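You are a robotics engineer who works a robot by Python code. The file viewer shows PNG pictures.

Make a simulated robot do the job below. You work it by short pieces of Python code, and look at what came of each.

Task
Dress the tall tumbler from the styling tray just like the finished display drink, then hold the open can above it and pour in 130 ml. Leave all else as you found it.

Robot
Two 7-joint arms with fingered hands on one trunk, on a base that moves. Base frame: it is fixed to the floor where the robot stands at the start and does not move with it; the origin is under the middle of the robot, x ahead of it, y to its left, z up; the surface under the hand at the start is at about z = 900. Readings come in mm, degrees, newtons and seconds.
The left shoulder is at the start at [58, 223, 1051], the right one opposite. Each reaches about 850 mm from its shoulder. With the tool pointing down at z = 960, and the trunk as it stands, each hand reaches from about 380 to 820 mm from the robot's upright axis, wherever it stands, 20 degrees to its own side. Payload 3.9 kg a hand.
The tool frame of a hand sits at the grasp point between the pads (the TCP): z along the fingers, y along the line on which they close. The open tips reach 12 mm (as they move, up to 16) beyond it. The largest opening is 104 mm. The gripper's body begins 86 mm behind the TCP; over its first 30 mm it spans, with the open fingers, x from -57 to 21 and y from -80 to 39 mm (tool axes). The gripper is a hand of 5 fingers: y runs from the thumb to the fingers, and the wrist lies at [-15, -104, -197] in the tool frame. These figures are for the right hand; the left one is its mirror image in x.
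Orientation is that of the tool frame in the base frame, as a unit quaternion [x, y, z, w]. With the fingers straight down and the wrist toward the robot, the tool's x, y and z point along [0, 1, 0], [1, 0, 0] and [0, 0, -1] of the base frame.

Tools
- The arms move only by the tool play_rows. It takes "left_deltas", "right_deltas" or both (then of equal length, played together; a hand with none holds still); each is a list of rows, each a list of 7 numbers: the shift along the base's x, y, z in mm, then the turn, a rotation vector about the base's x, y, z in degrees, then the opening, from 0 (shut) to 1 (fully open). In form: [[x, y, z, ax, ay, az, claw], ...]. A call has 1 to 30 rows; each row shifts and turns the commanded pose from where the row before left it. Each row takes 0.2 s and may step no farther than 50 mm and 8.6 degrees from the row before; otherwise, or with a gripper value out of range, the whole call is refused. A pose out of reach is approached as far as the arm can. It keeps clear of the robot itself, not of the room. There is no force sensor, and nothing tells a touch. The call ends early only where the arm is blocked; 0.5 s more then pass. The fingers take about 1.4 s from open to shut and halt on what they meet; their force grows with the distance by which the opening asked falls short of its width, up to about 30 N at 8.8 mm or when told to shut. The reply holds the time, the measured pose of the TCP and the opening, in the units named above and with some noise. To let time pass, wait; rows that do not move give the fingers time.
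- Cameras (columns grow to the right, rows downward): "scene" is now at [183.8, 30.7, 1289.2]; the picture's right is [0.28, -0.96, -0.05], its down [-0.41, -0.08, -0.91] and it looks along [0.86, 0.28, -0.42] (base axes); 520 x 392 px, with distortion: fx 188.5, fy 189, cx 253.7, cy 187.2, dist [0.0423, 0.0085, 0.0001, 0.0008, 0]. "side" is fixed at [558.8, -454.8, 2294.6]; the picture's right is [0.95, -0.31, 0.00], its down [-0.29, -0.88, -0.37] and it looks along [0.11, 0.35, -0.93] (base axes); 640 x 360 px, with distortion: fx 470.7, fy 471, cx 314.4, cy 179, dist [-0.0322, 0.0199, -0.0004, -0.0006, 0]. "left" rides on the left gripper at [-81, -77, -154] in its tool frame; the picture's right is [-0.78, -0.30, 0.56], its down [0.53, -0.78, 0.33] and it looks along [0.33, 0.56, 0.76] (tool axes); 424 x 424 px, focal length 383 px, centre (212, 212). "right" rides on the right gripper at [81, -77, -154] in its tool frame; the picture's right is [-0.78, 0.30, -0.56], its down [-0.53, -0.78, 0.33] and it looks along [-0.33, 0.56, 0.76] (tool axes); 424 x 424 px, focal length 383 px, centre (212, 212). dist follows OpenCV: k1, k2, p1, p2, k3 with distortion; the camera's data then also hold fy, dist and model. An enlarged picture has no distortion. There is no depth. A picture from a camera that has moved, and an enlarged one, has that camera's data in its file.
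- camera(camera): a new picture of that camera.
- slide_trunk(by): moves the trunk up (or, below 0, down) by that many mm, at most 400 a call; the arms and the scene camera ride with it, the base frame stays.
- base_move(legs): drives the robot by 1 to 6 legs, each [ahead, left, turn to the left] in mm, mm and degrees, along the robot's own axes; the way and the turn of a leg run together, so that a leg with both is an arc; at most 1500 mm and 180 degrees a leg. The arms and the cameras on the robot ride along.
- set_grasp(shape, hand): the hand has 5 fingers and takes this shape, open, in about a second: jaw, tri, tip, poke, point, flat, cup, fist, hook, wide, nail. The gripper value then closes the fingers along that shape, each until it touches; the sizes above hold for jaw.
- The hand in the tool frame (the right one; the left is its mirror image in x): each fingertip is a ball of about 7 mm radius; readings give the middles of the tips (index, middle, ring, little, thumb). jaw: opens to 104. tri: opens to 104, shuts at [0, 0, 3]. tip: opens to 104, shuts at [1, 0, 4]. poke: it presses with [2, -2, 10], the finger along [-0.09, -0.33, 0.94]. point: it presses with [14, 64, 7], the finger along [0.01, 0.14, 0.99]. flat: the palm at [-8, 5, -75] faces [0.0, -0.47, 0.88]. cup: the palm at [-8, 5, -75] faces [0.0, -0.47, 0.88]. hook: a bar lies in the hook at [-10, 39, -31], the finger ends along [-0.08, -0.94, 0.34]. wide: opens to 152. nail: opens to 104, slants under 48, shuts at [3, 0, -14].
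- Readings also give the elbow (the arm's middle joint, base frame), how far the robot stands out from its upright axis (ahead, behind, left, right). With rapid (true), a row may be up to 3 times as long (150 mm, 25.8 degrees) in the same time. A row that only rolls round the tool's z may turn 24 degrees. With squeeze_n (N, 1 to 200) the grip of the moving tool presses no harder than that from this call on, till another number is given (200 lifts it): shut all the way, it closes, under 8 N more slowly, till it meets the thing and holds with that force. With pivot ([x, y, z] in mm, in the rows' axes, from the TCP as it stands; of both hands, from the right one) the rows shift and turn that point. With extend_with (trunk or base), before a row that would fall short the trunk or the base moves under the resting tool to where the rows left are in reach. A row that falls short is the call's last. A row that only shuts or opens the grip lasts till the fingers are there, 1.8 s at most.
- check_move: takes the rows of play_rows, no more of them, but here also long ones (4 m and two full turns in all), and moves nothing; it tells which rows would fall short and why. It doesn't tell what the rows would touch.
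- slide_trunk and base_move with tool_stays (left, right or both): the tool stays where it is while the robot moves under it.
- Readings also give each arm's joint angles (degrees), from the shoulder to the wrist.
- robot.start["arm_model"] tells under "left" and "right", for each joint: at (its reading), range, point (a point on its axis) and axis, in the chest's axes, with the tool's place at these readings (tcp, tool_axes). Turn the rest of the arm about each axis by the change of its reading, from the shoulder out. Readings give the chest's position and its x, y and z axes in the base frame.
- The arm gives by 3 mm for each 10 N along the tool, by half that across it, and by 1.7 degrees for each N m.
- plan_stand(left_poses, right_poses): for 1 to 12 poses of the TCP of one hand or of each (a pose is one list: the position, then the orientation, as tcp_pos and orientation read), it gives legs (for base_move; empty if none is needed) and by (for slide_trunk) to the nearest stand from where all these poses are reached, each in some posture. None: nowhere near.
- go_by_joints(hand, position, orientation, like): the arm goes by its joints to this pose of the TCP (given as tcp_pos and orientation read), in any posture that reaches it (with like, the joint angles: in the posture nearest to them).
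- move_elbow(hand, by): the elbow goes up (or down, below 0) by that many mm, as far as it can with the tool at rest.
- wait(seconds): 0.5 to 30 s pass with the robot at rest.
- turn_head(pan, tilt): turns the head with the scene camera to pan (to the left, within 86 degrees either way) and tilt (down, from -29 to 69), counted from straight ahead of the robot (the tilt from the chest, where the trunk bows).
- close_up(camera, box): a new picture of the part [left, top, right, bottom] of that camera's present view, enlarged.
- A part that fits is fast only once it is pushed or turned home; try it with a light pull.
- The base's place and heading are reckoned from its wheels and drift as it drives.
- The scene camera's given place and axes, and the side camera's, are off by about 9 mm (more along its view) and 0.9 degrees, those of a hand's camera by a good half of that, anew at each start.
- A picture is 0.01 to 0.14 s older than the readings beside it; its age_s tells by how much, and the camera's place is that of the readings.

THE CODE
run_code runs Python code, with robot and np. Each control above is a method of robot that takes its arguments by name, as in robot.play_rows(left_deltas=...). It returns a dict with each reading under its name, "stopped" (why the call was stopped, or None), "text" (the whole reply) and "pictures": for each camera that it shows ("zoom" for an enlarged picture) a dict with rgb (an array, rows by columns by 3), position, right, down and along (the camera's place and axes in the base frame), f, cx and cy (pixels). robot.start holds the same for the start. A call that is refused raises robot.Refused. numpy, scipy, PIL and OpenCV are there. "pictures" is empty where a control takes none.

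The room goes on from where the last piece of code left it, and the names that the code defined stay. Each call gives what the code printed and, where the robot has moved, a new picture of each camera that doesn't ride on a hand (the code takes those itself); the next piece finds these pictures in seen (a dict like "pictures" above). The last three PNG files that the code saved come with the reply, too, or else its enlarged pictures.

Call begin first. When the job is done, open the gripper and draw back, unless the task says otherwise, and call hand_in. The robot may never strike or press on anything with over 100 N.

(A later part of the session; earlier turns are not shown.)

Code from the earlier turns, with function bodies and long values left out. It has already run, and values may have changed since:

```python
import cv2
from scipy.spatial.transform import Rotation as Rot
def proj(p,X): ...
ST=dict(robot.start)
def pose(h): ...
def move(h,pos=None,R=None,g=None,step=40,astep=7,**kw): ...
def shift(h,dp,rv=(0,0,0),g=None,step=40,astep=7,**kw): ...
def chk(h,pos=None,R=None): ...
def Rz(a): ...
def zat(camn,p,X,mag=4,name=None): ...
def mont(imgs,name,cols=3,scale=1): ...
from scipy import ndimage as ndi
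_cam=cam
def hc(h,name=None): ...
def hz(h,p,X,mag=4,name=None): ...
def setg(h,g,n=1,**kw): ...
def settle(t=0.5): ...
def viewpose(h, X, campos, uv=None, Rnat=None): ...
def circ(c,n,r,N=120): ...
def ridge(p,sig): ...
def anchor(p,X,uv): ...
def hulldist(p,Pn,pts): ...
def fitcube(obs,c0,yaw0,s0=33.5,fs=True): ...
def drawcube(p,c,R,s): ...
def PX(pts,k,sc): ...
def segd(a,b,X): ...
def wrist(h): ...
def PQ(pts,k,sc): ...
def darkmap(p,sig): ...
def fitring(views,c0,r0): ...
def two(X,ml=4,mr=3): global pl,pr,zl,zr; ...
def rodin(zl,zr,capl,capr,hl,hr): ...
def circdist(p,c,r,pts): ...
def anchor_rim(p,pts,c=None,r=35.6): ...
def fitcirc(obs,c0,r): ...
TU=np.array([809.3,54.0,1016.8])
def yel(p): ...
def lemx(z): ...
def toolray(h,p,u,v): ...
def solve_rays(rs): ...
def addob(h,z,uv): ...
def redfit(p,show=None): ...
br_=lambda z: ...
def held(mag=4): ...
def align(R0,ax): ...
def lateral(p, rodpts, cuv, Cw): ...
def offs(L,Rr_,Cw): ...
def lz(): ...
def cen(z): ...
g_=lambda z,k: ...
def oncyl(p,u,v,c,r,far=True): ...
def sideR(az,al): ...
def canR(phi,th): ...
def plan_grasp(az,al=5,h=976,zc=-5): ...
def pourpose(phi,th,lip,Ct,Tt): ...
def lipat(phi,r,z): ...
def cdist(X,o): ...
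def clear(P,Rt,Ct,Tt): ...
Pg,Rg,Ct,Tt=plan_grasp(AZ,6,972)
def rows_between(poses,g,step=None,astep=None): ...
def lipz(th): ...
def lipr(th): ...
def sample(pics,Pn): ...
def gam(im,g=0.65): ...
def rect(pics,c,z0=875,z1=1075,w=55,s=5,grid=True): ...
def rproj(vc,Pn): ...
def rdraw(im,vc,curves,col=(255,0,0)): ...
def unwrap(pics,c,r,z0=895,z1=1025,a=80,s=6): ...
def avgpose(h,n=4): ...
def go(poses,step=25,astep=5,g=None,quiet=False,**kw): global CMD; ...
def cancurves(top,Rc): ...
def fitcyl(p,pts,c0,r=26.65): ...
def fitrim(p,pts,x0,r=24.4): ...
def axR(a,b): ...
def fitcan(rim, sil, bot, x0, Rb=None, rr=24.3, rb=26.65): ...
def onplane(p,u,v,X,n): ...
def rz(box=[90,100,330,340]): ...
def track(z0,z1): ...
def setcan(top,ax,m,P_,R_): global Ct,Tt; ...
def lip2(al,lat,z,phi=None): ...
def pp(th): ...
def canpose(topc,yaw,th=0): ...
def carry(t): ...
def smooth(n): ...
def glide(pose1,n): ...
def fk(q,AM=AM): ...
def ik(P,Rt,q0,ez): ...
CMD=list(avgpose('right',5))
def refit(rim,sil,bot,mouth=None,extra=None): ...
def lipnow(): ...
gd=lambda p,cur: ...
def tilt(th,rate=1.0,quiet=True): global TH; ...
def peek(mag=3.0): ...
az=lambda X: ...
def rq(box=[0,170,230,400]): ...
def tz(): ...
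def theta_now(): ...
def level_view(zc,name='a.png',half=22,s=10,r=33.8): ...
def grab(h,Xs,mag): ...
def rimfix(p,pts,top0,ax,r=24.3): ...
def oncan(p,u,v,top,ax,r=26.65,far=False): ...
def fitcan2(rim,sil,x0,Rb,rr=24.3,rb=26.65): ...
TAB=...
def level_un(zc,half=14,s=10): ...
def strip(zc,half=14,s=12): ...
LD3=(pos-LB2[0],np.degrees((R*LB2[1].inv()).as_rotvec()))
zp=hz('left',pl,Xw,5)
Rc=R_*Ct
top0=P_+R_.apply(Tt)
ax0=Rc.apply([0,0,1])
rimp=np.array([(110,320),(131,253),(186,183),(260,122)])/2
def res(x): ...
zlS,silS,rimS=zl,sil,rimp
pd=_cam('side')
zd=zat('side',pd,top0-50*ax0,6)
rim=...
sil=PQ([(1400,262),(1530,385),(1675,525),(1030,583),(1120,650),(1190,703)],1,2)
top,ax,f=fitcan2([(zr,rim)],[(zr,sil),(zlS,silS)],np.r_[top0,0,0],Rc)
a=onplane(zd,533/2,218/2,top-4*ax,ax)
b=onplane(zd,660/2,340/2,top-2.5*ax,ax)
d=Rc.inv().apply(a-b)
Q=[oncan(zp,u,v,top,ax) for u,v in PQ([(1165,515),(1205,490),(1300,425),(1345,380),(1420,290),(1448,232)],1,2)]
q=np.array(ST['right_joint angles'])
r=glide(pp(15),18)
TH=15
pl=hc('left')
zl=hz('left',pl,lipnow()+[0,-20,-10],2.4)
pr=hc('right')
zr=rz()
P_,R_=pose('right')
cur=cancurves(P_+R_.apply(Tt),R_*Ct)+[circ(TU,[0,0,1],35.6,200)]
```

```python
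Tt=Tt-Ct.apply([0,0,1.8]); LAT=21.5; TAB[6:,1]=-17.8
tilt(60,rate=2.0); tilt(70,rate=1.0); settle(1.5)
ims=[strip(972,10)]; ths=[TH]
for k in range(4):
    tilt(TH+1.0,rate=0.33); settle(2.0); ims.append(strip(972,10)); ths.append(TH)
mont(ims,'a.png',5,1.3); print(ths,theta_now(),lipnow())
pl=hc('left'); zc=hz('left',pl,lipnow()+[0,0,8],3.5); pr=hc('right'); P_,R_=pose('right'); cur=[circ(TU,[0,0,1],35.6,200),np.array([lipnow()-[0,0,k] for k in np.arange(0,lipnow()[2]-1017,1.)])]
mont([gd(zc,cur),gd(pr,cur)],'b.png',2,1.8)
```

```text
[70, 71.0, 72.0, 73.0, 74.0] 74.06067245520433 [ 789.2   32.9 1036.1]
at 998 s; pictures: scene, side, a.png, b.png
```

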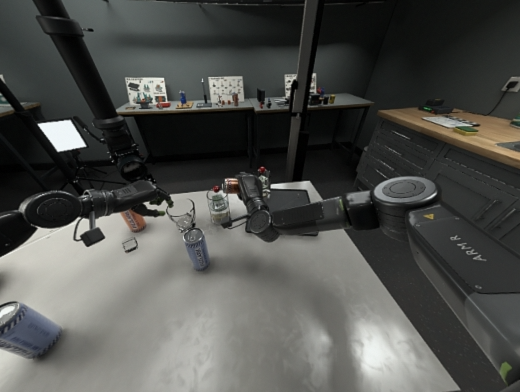

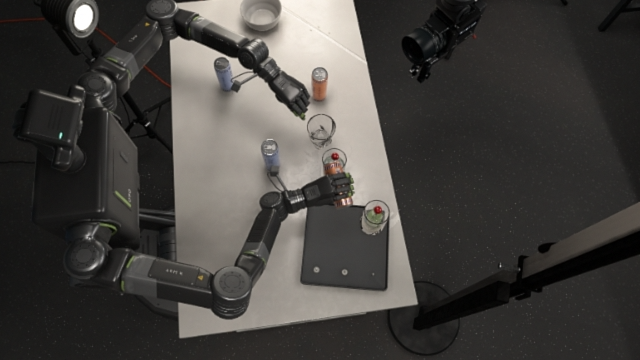

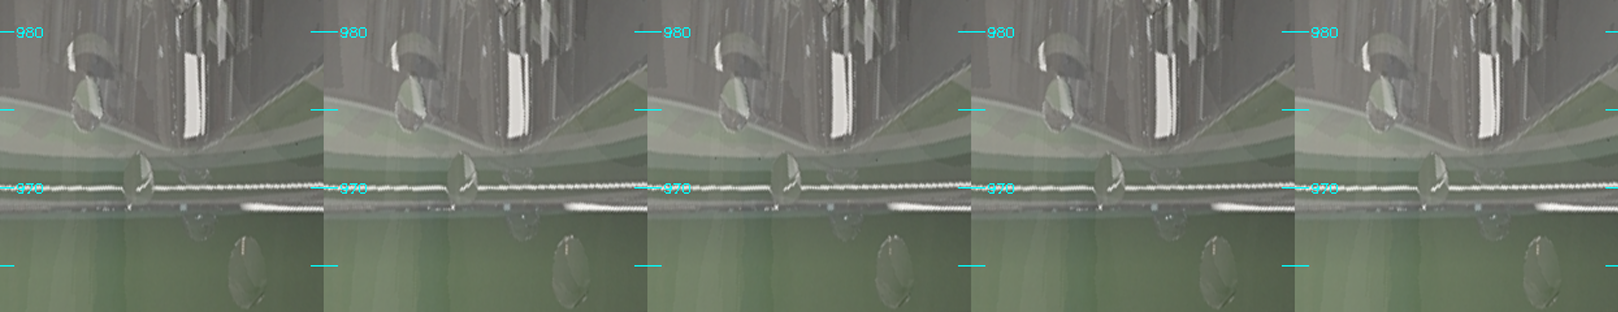

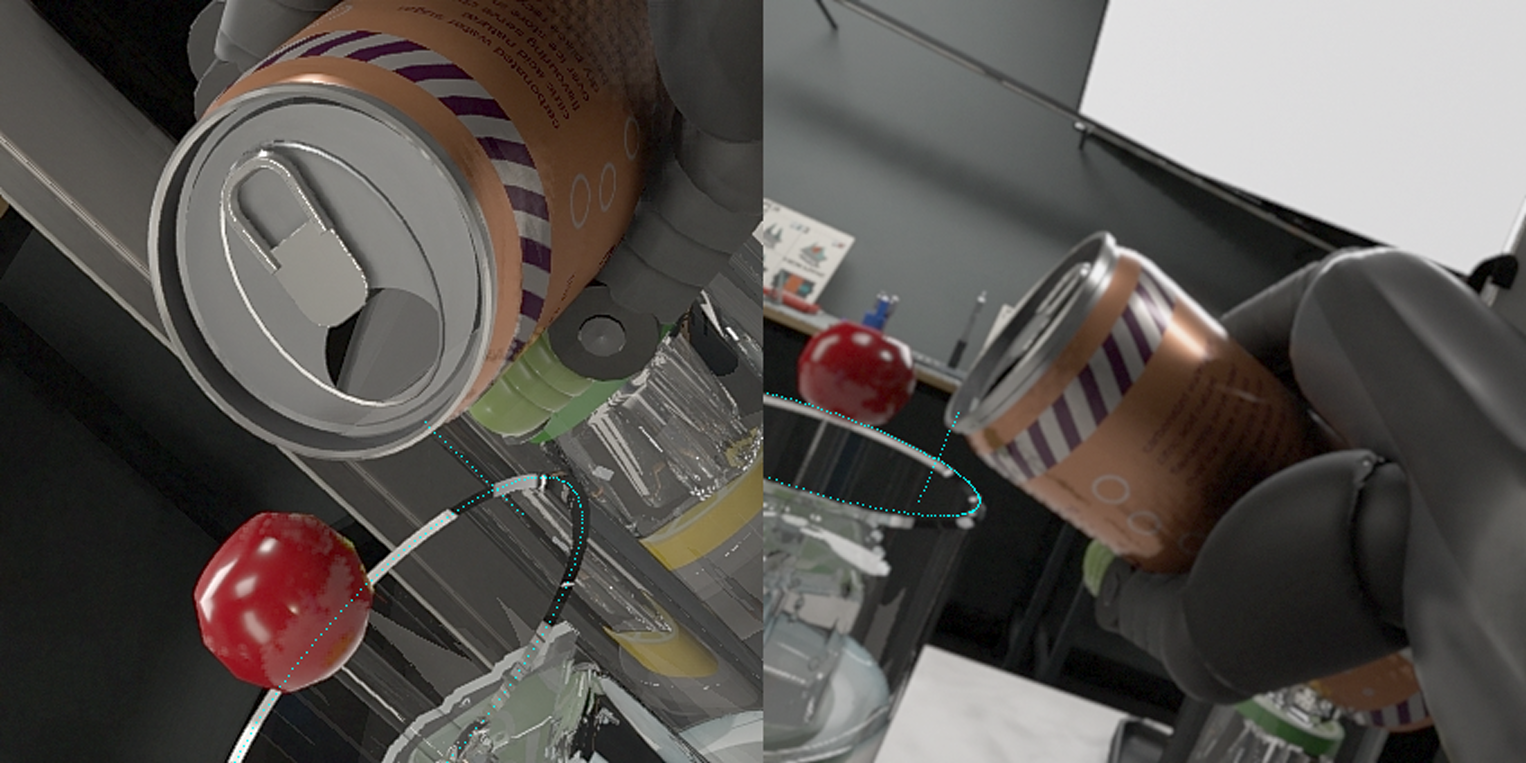

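```python
def lev(im,zc=972,half=10,s=12):
    g=im[:,30:-14].astype(float).mean(2); row=np.percentile(g,40,axis=1); hp=row-ndi.median_filter(row,15); k=int(np.argmax(hp)); return round(zc+half-k/s,2),round(hp[k],1)
L0=lev(ims[-1])[0]; print(L0); ims=[]
for k in range(8):
    tilt(TH+0.6,rate=0.3); settle(2.5); im=strip(972,10); ims.append(im); l=lev(im); print(TH,l)
    if abs(l[0]-L0)>0.4: break
mont(ims[-3:],'a.png',3,1.5); pl=hc('left'); zc=hz('left',pl,lipnow()+[0,0,8],3.5); mont([gam(zc['rgb']),tz()],'b.png',2,1.5)
```

```text
970.0
74.6 (970.08, np.float64(85.3))
75.19999999999999 (970.0, np.float64(87.0))
75.79999999999998 (970.0, np.float64(92.9))
76.39999999999998 (970.0, np.float64(86.5))
76.99999999999997 (970.0, np.float64(88.2))
77.59999999999997 (970.0, np.float64(94.4))
78.19999999999996 (970.0, np.float64(87.6))
78.79999999999995 (971.58, np.float64(88.6))
at 1023 s; pictures: scene, side, a.png, b.png
```

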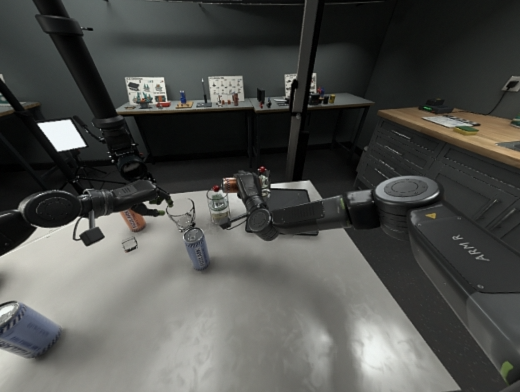

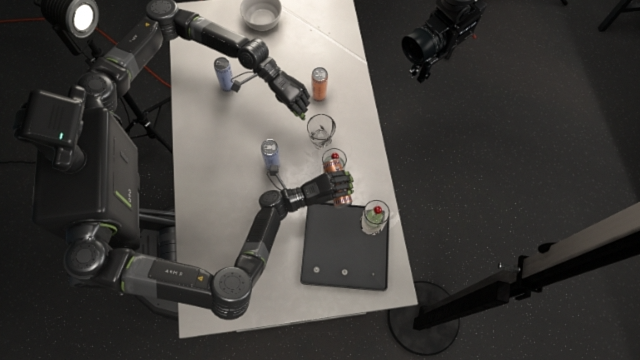

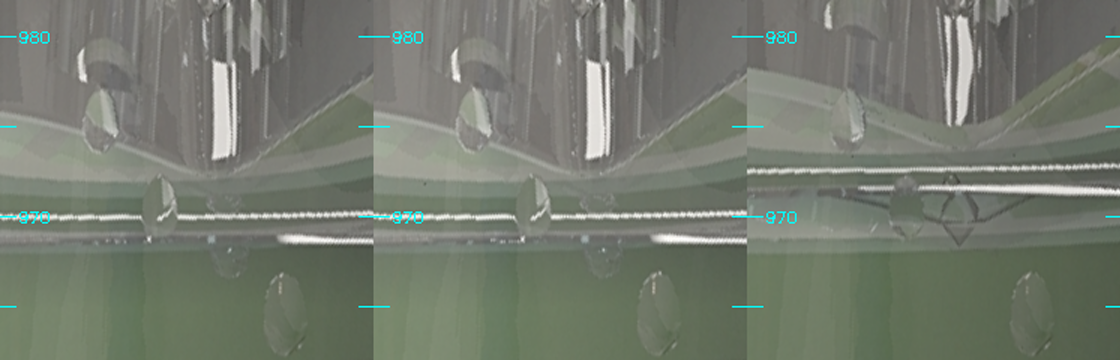

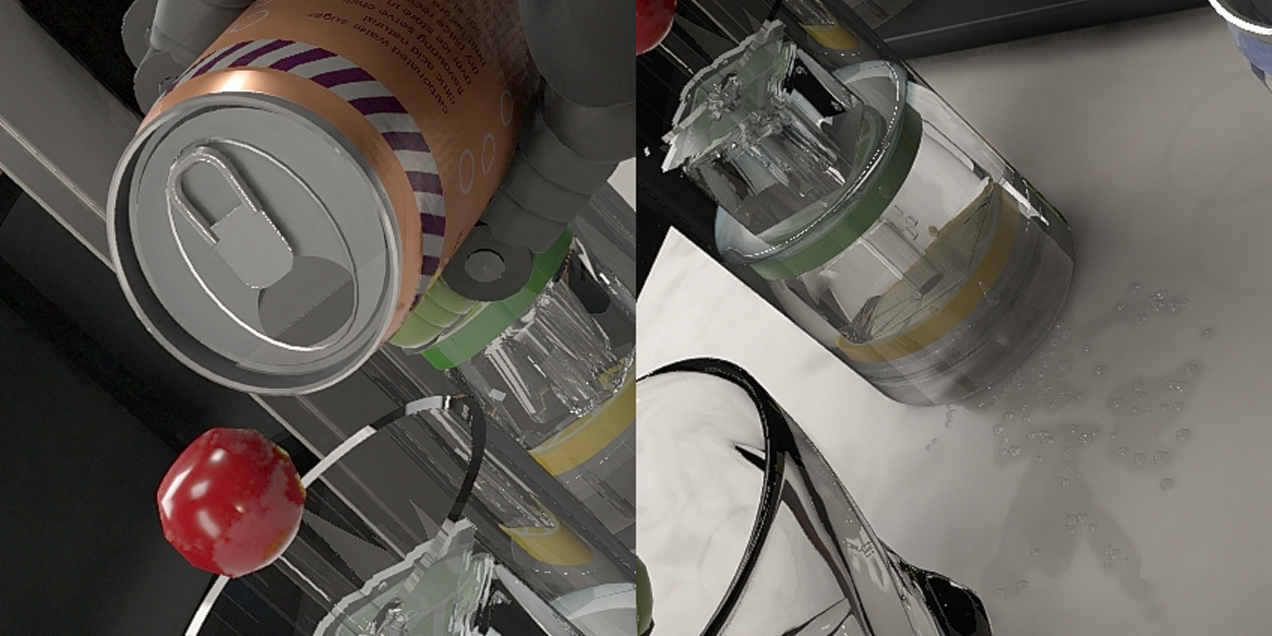

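```python
def lev2(im,zc,half=10,s=12):
    g=im[:,30:110].astype(float).mean(2); row=np.percentile(g,50,axis=1); hp=row-ndi.median_filter(row,15); k=int(np.argmax(hp)); return round(zc+half-k/s,2),round(hp[k],1)
print(lev2(ims[-1],972)); ims=[]
for k in range(4):
    tilt(TH+0.3,rate=0.15); settle(3); im=strip(975,10); ims.append(im); l=lev2(im,975); print(TH,l)
    if l[0]>974.4 or l[1]<40: break
mont(ims,'a.png',4,1.5)
```

```text
(972.58, np.float64(86.7))
79.09999999999995 (974.08, np.float64(74.7))
79.39999999999995 (974.08, np.float64(78.8))
79.69999999999995 (975.42, np.float64(73.0))
at 1035 s; pictures: scene, side, a.png
```

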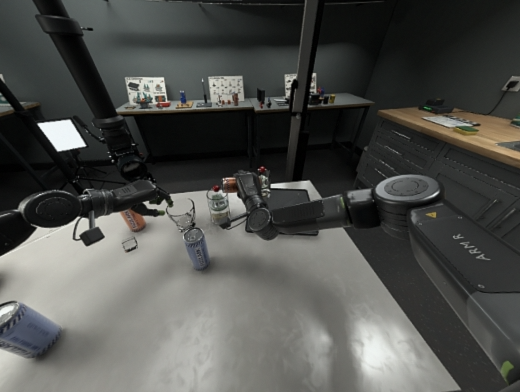

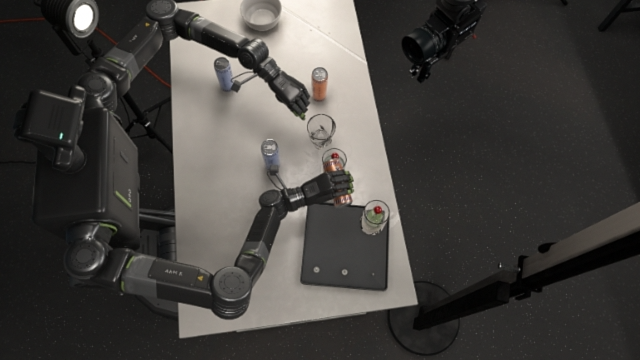

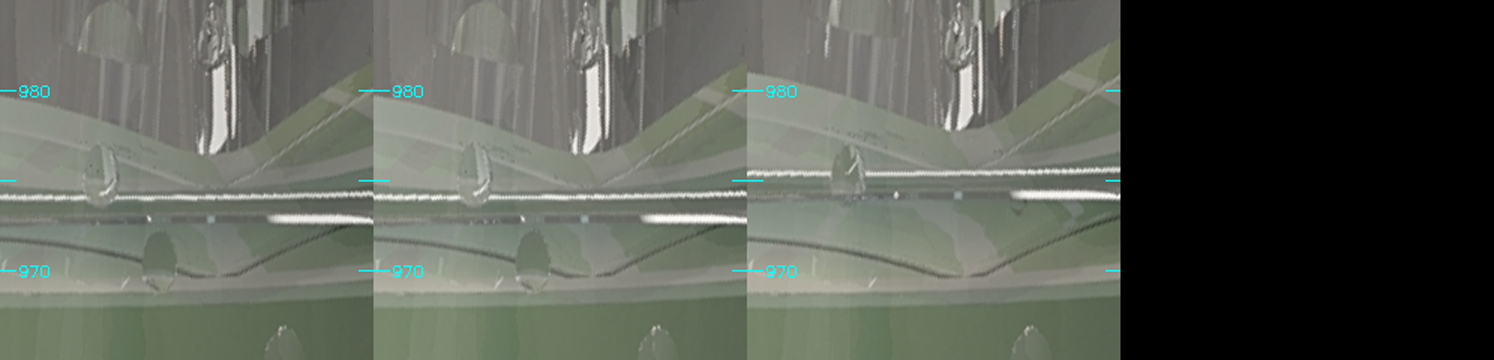

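```python
tilt(72,rate=1.5); settle(1); tilt(45,rate=2.5); tilt(15,rate=2.0); settle(1); print(lev2(strip(975,10),975))
r=glide(canpose([690,-50,1130],122,12),16); print(ST['right_joint angles'])
Gf=grab('left',[[809,54,1030],[809,54,990],[809,54,950],[809,54,905]],4); im,vc=rect(Gf,TU,s=6,w=45,z0=875,z1=1055)
mont([im,cv2.resize(np.asarray(tz()['rgb']).astype(np.uint8),None,fx=2,fy=2)],'a.png',2,1)
```

```text
(975.5, np.float64(75.7))
at [ 710.8  -32.6 1067.9] err [-0.8 -2.3 -0.2] ang 0.37 elbow [315.6, -370.3, 1130.5] w 21.4 t 1047.8
[67.7, 49.7, -89.0, 105.6, 132.5, 24.9, 12.4]
at 1048 s; pictures: scene, side, a.png
```

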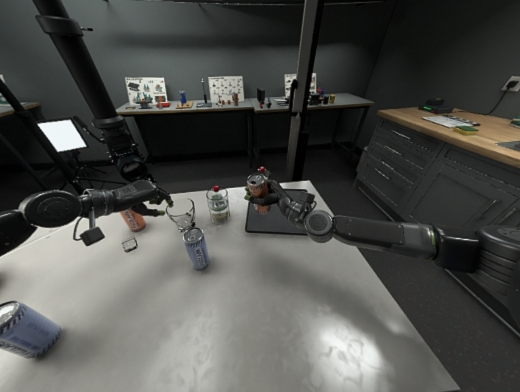

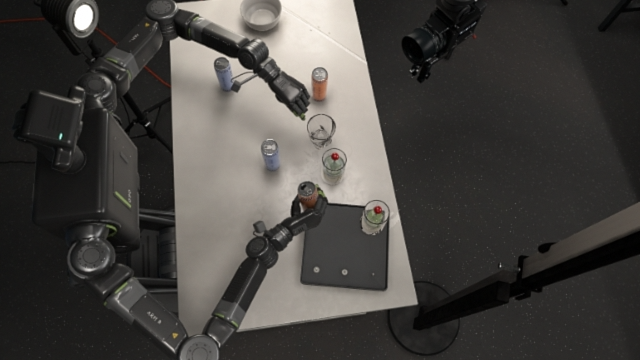

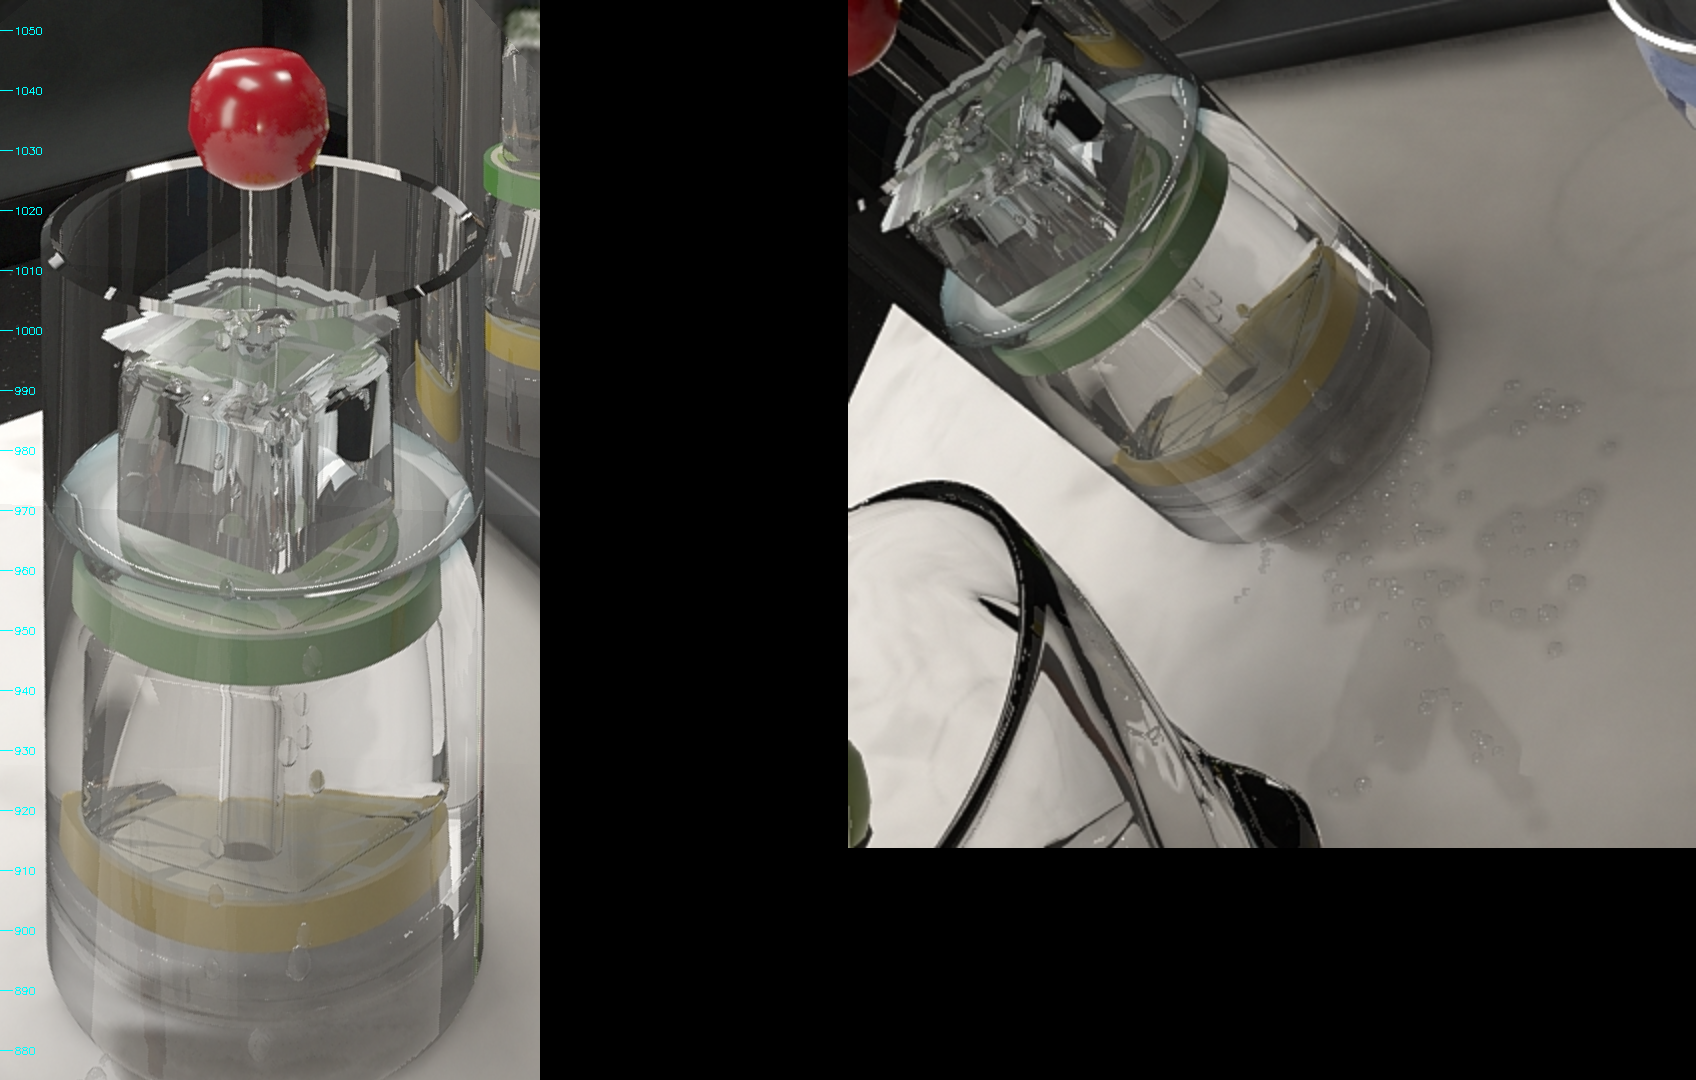

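```python
r=glide(canpose([560,-60,1125],152,3),16); print(ST['right_joint angles'])
if 'short' not in r['text'] and ST['right_elbow'][2]>1040:
    r=glide(canpose([420,-10,1085],183,0),18); print(ST['right_joint angles'])
LREF=None
pos,R=viewpose('left',[420,-10,985],np.array([430,330,1165.]),(310,200),Rz(-35)*pose('left')[1]); print(pos,pos+R.apply([15,-104,-197]),chk('left',pos,R)[:200])
print(ST['left_elbow'],ST['chest position'])
```

```text
at [ 559.5  -29.  1063.5] err [-0.8 -1.4 -1.2] ang 0.73 elbow [261.3, -411.7, 1183.9] w 20.5 t 1052.1
[79.7, 63.8, -108.7, 113.2, 44.0, 26.3, 107.2]
at [ 400.7   16.9 1025.7] err [ 0.2 -0.9  0.1] ang 0.68 elbow [279.5, -404.1, 1190.2] w 20.5 t 1056.1
[84.5, 59.9, -125.7, 118.4, 17.7, 43.3, 121.2]
[ 487.5  168.5 1082.5] [ 530.6  355.  1197.4] every row is in reach
left fingertips at the last pose, as now bent (base frame): [[486.0, 155.0, 1087.0], [501.0, 196.0, 1122.0], [517.0, 199.0, 1128.0], [528.0, 201.0, 1135.0], [493.0, 181.0, 1072.0
[443.0, 576.5, 1167.5] [150.2, 123.3, 1222.7]
at 1056 s; pictures: scene, side
```

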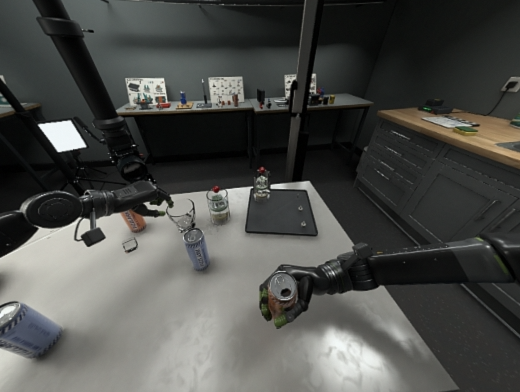

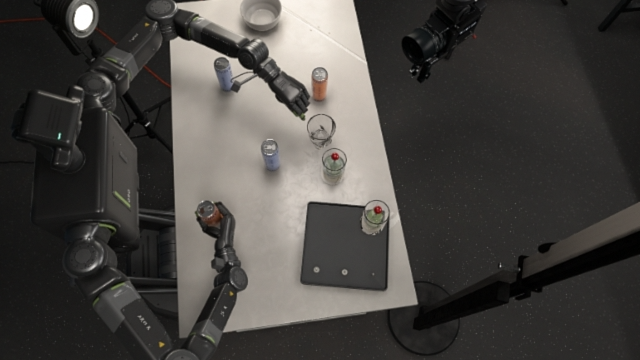

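```python
shift('left',[0,0,80]); move('left',pos+[0,0,20],R); settle(); print(ST['left_elbow'])
P_,R_=pose('right'); Rc=R_*Ct; top0=P_+R_.apply(Tt)
pl=hc('left'); zl=hz('left',pl,top0-Rc.apply([0,0,75]),2.1); pr=hc('right'); zr=rz(); cur=cancurves(top0,Rc)
mont([gd(zl,cur),gam(zr['rgb'])],'a.png',2,2)
```

```text
left at [ 750.9  211.  1124.6] w 13.2
left at [ 489.6  166.9 1104.4] err [ 2.1 -1.6  1.9] ang 0.25 w 13.2
[387.8, 620.6, 1179.6]
at 1061 s; pictures: scene, side, a.png
```

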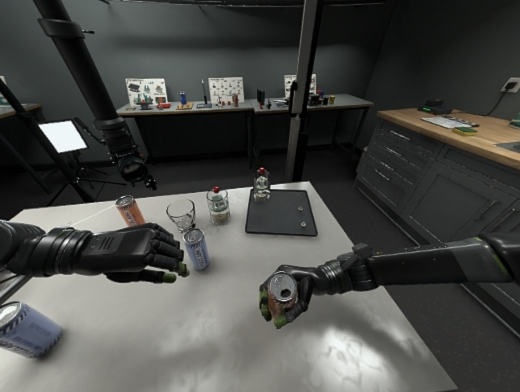

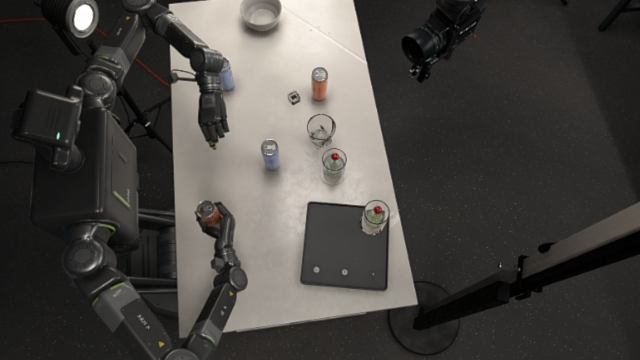

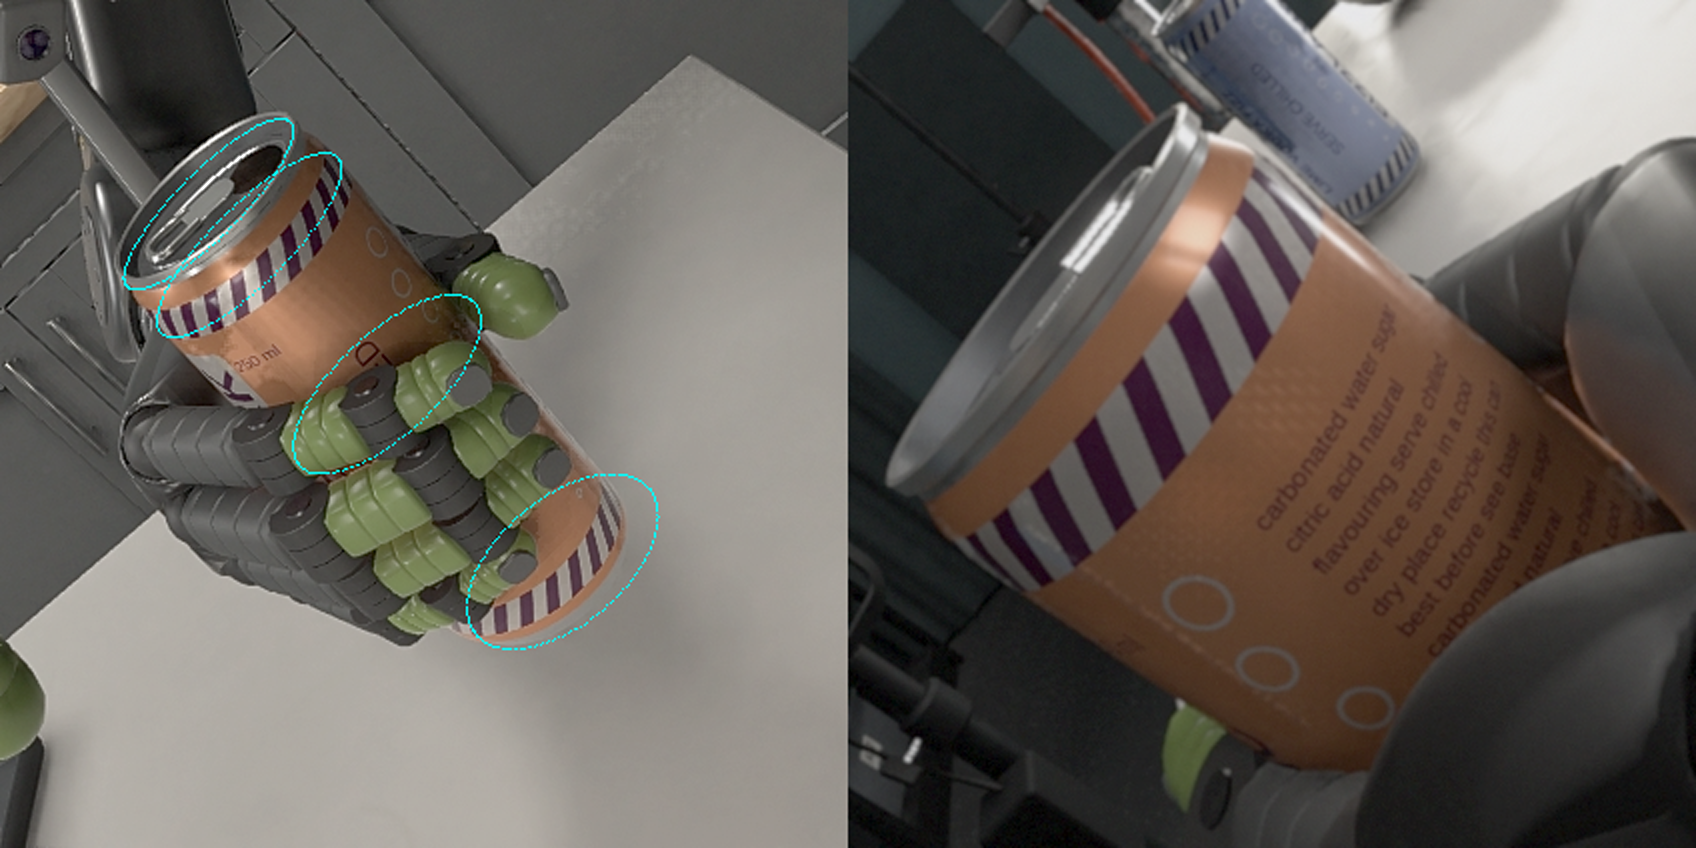

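```python
rimL=np.array([(285,115),(240,122),(180,165),(130,230),(120,275),(150,283),(210,250),(270,195),(296,140)])/2; silL=np.array([(365,195),(430,275),(545,410),(600,475),(185,355),(225,405)])/2
rimR=PQ([(1182,105),(1130,135),(1040,220),(960,320),(905,420),(889,478),(925,465),(1010,390),(1100,290),(1170,185),(1192,125)],1,2); silR=PQ([(1330,210),(1440,305),(1545,390),(1650,480),(1030,600),(1110,655),(1190,700)],1,2)
for nm,a,b in (('L',[(zl,rimL)],[(zl,silL)]),('R',[(zr,rimR)],[(zr,silR)]),('LR',[(zl,rimL),(zr,rimR)],[(zl,silL),(zr,silR)])):
    top,ax,f=fitcan2(a,b,np.r_[top0,0,0],Rc,rr=24.8); print(nm,top,ax*100,'tool',R_.inv().apply(ax)*100,'res',round(np.abs(f).max(),1),'bottom',top-135*ax)
print('wrist',wrist('right'),'tcp',P_)
ps=_cam('scene'); zs=zat('scene',ps,top0-[0,0,60],4); pd=_cam('side'); zd=zat('side',pd,top0-[0,30,60],5); mont([gam(zs['rgb']),gam(zd['rgb'])],'a.png',2,1.4)
```

```text
L [ 419.1  -13.2 1084.8] [-4.6  9.8 99.4] tool [99.4 10.   3.4] res 0.9 bottom [425.4 -26.4 950.6]
R [ 417.5   -8.7 1085.6] [-4.2 -0.6 99.9] tool [99.8  4.5 -5.4] res 0.6 bottom [423.2  -7.9 950.7]
LR [ 418.    -9.3 1085.8] [-5.8  3.4 99.8] tool [99.8  5.5 -1.3] res 1.8 bottom [425.8 -13.8 951.1]
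wrist [ 427.8 -204.3 1015.9] tcp [ 400.    17.  1025.1]
at 1061 s; pictures: a.png
```

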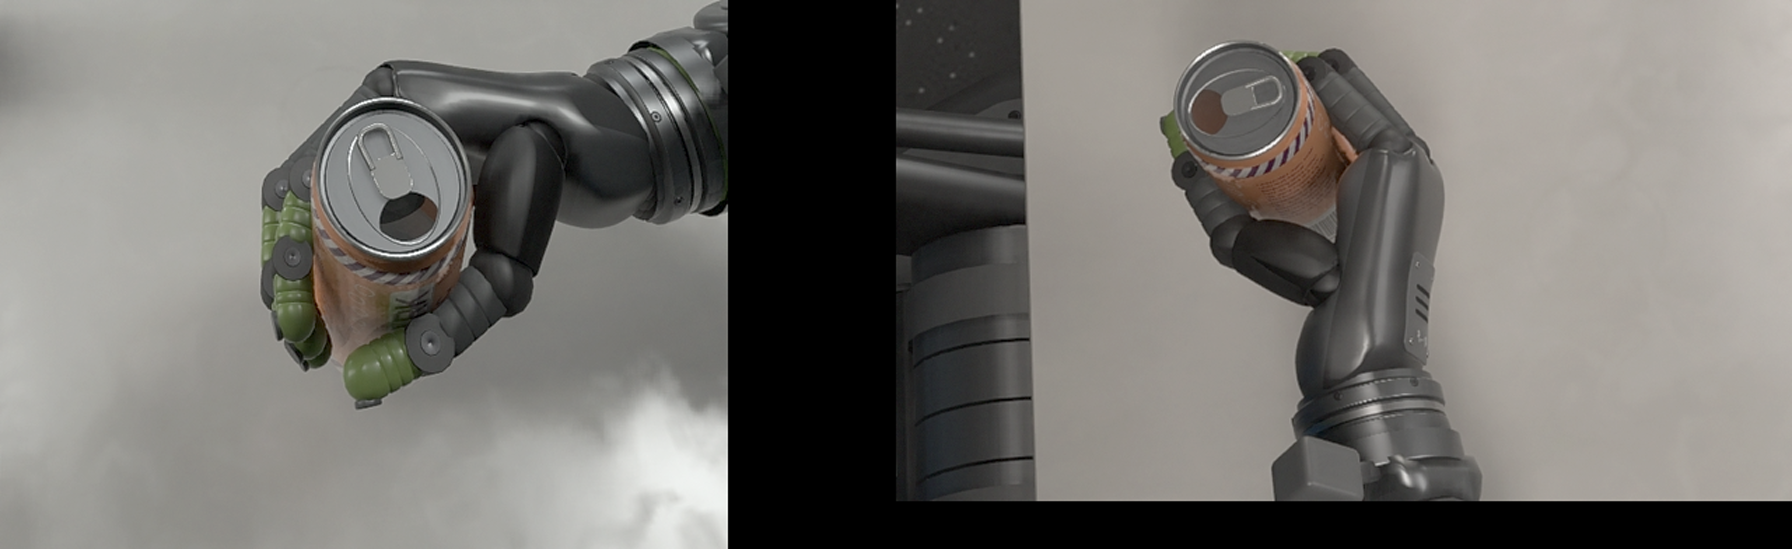

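```python
B=np.array([425.5,-16,951.]); dR=Rot.from_rotvec(np.radians([1.0,2.9,0])); print(dR.apply([-5.2,5,99.7]))
P1=B+dR.apply(CMD[0]-B)+np.array([-6,5,0]); R1=dR*CMD[1]
glide((P1,R1),6); glide((P1-[0,0,42],R1),12); settle(); print('wrist',wrist('right'))
pl=hc('left'); u,v=proj(pl,[419,-11,925]); LB=[float(u-50),float(v-50),float(u+50),float(v+50)]
def shiftimg(a,b,box):
    ga=cv2.cvtColor(np.asarray(a['rgb']).astype(np.uint8),cv2.COLOR_RGB2GRAY); gb=cv2.cvtColor(np.asarray(b['rgb']).astype(np.uint8),cv2.COLOR_RGB2GRAY)
    x0,y0,x1,y1=box; R_=cv2.matchTemplate(gb[y0-20:y1+20,x0-20:x1+20],ga[y0:y1,x0:x1],cv2.TM_CCOEFF_NORMED); _,mx,_,l=cv2.minMaxLoc(R_); return l[0]-20,l[1]-20,round(mx,2)
za=lz(); mont([gam(za['rgb']),gam(pl['rgb'])],'a.png',2,2)
```

```text
[-0.1  3.3 99.9]
at [ 398.2   21.4 1025.8] err [-0.1 -0.1 -1.5] ang 0.6 elbow [283.1, -401.3, 1188.2] w 20.7 t 1062.6
at [398.4  21.1 983.6] err [ 0.1 -0.4 -1.7] ang 0.57 elbow [293.6, -396.5, 1165.9] w 20.7 t 1065.3
wrist [ 425.8 -200.2  970.4]
at 1066 s; pictures: scene, side, a.png
```

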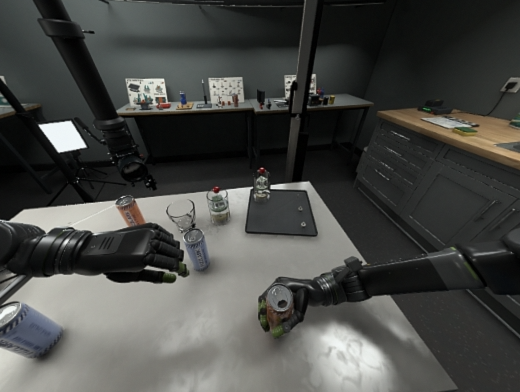

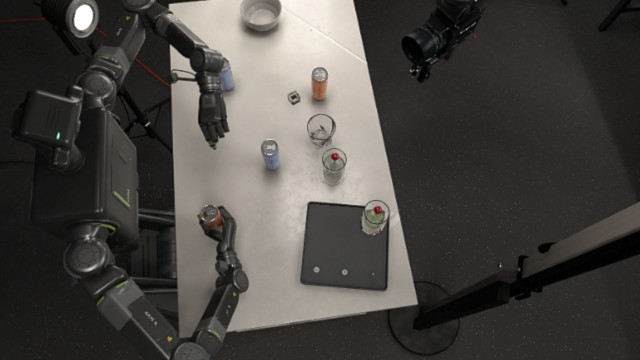

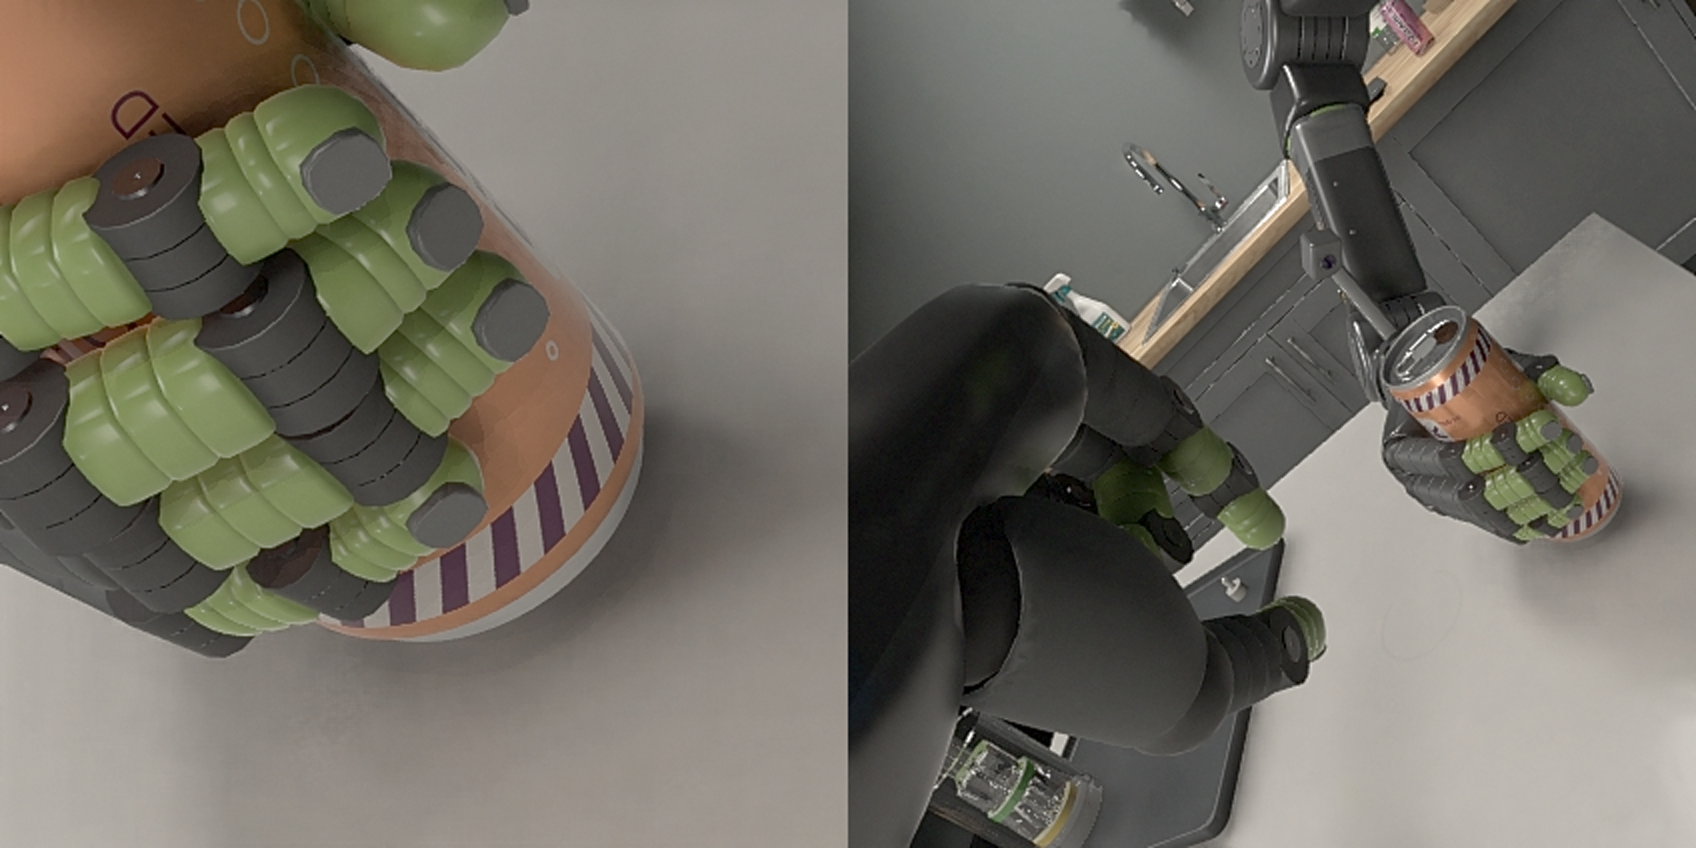

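```python
for k in range(8):
    go([(CMD[0]-[0,0,2],CMD[1])],quiet=True); settle(0.5); zb=lz(); s_=shiftimg(za,zb,(255,225,310,290)); print(k,s_,round(pose('right')[0][2],1)); za=zb
    if s_[0]*0.62+s_[1]*0.78<3.2: break
mont([gam(zb['rgb']),gam(rz()['rgb'])],'a.png',2,2)
```

```text
0 (4, 5, 0.94) 981.6
1 (4, 6, 0.99) 980.9
2 (4, 6, 0.99) 978.6
3 (6, 2, 0.94) 976.9
4 (2, 4, 0.97) 975.3
5 (0, 1, 0.95) 973.1
at 1072 s; pictures: scene, side, a.png
```

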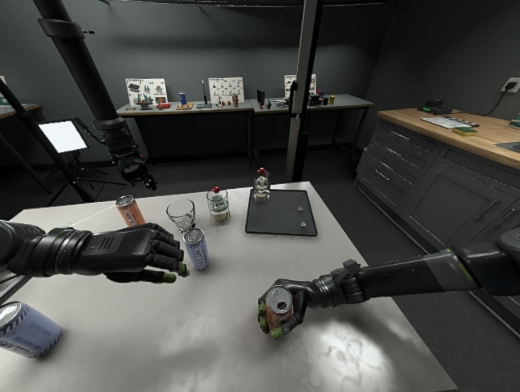

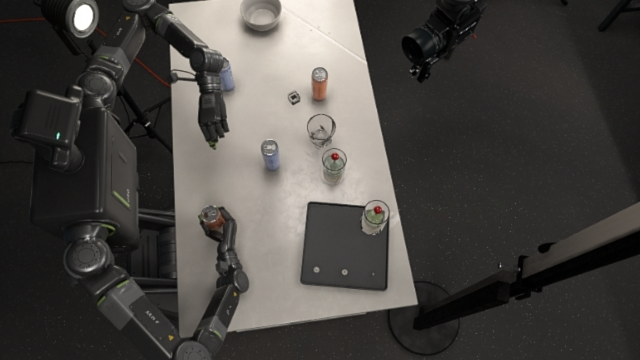

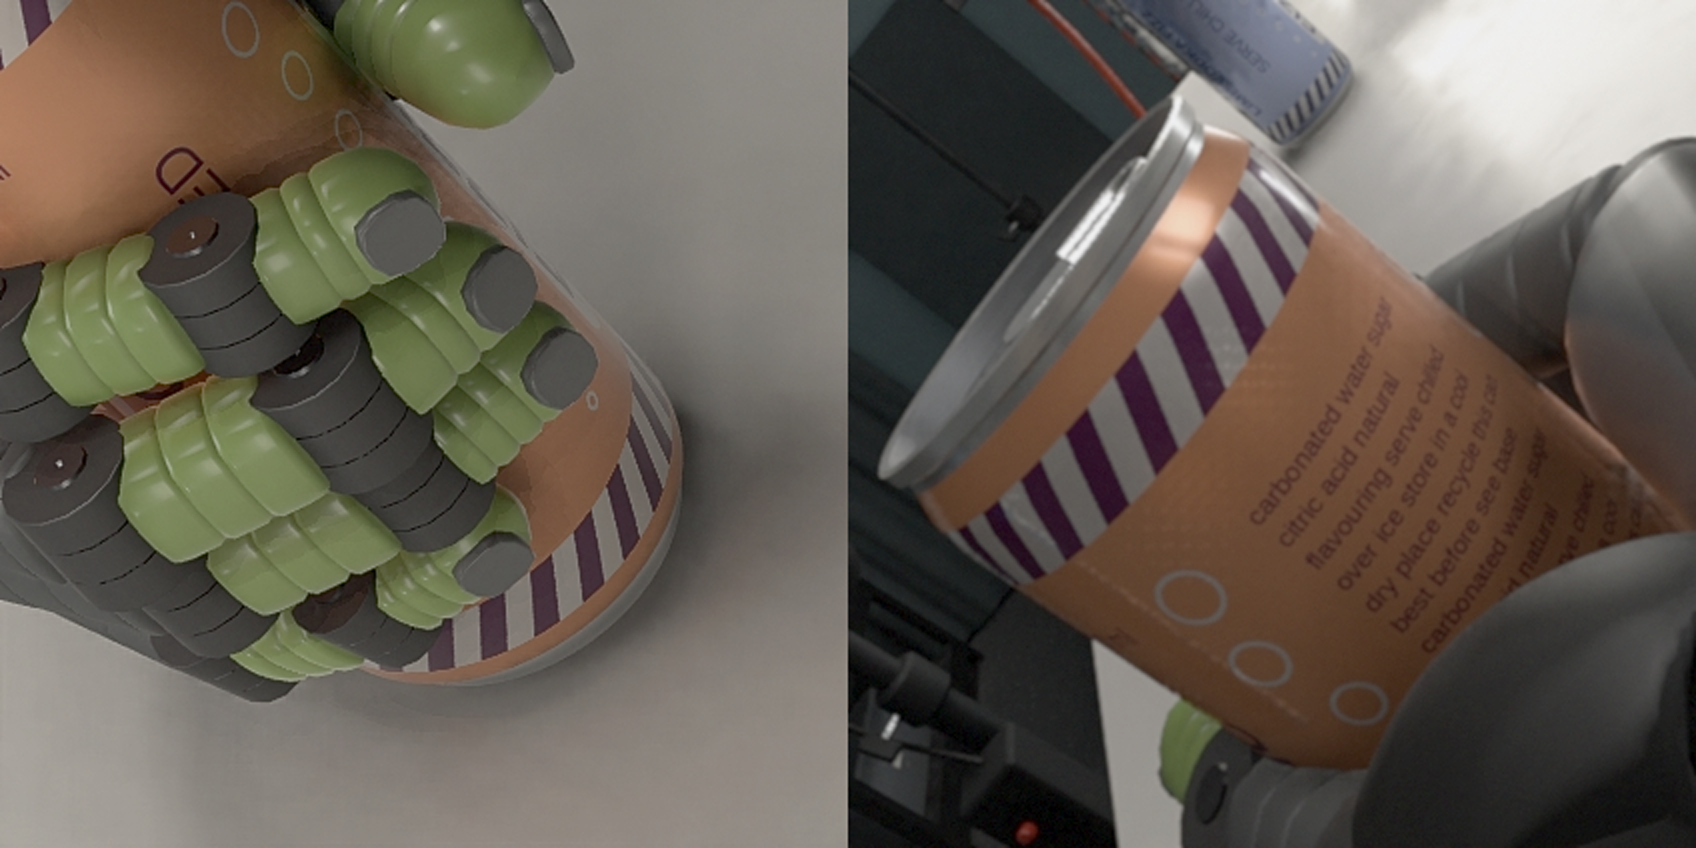

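```python
go([(CMD[0]+[0,0,1.0],CMD[1])],quiet=True)
setg('right',0.0,2,squeeze_n=5); settle(1)
ims=[]
for g in (0.22,0.3,0.4,0.6,1.0):
    setg('right',g,2); settle(0.6); ps=_cam('scene'); ims.append(br_(zat('scene',ps,[425,-15,990],4.5))[:,48:472]); print(g,ST['right_grip_width'])
pl=hc('left'); ims.append(gam(hz('left',pl,[419,-11,965],2.2)['rgb'])); mont(ims,'a.png',3,1.2)
```

```text
0.22 25.2
0.3 29.7
0.4 40.7
0.6 62.2
1.0 102.7
at 1083 s; pictures: scene, side, a.png
```

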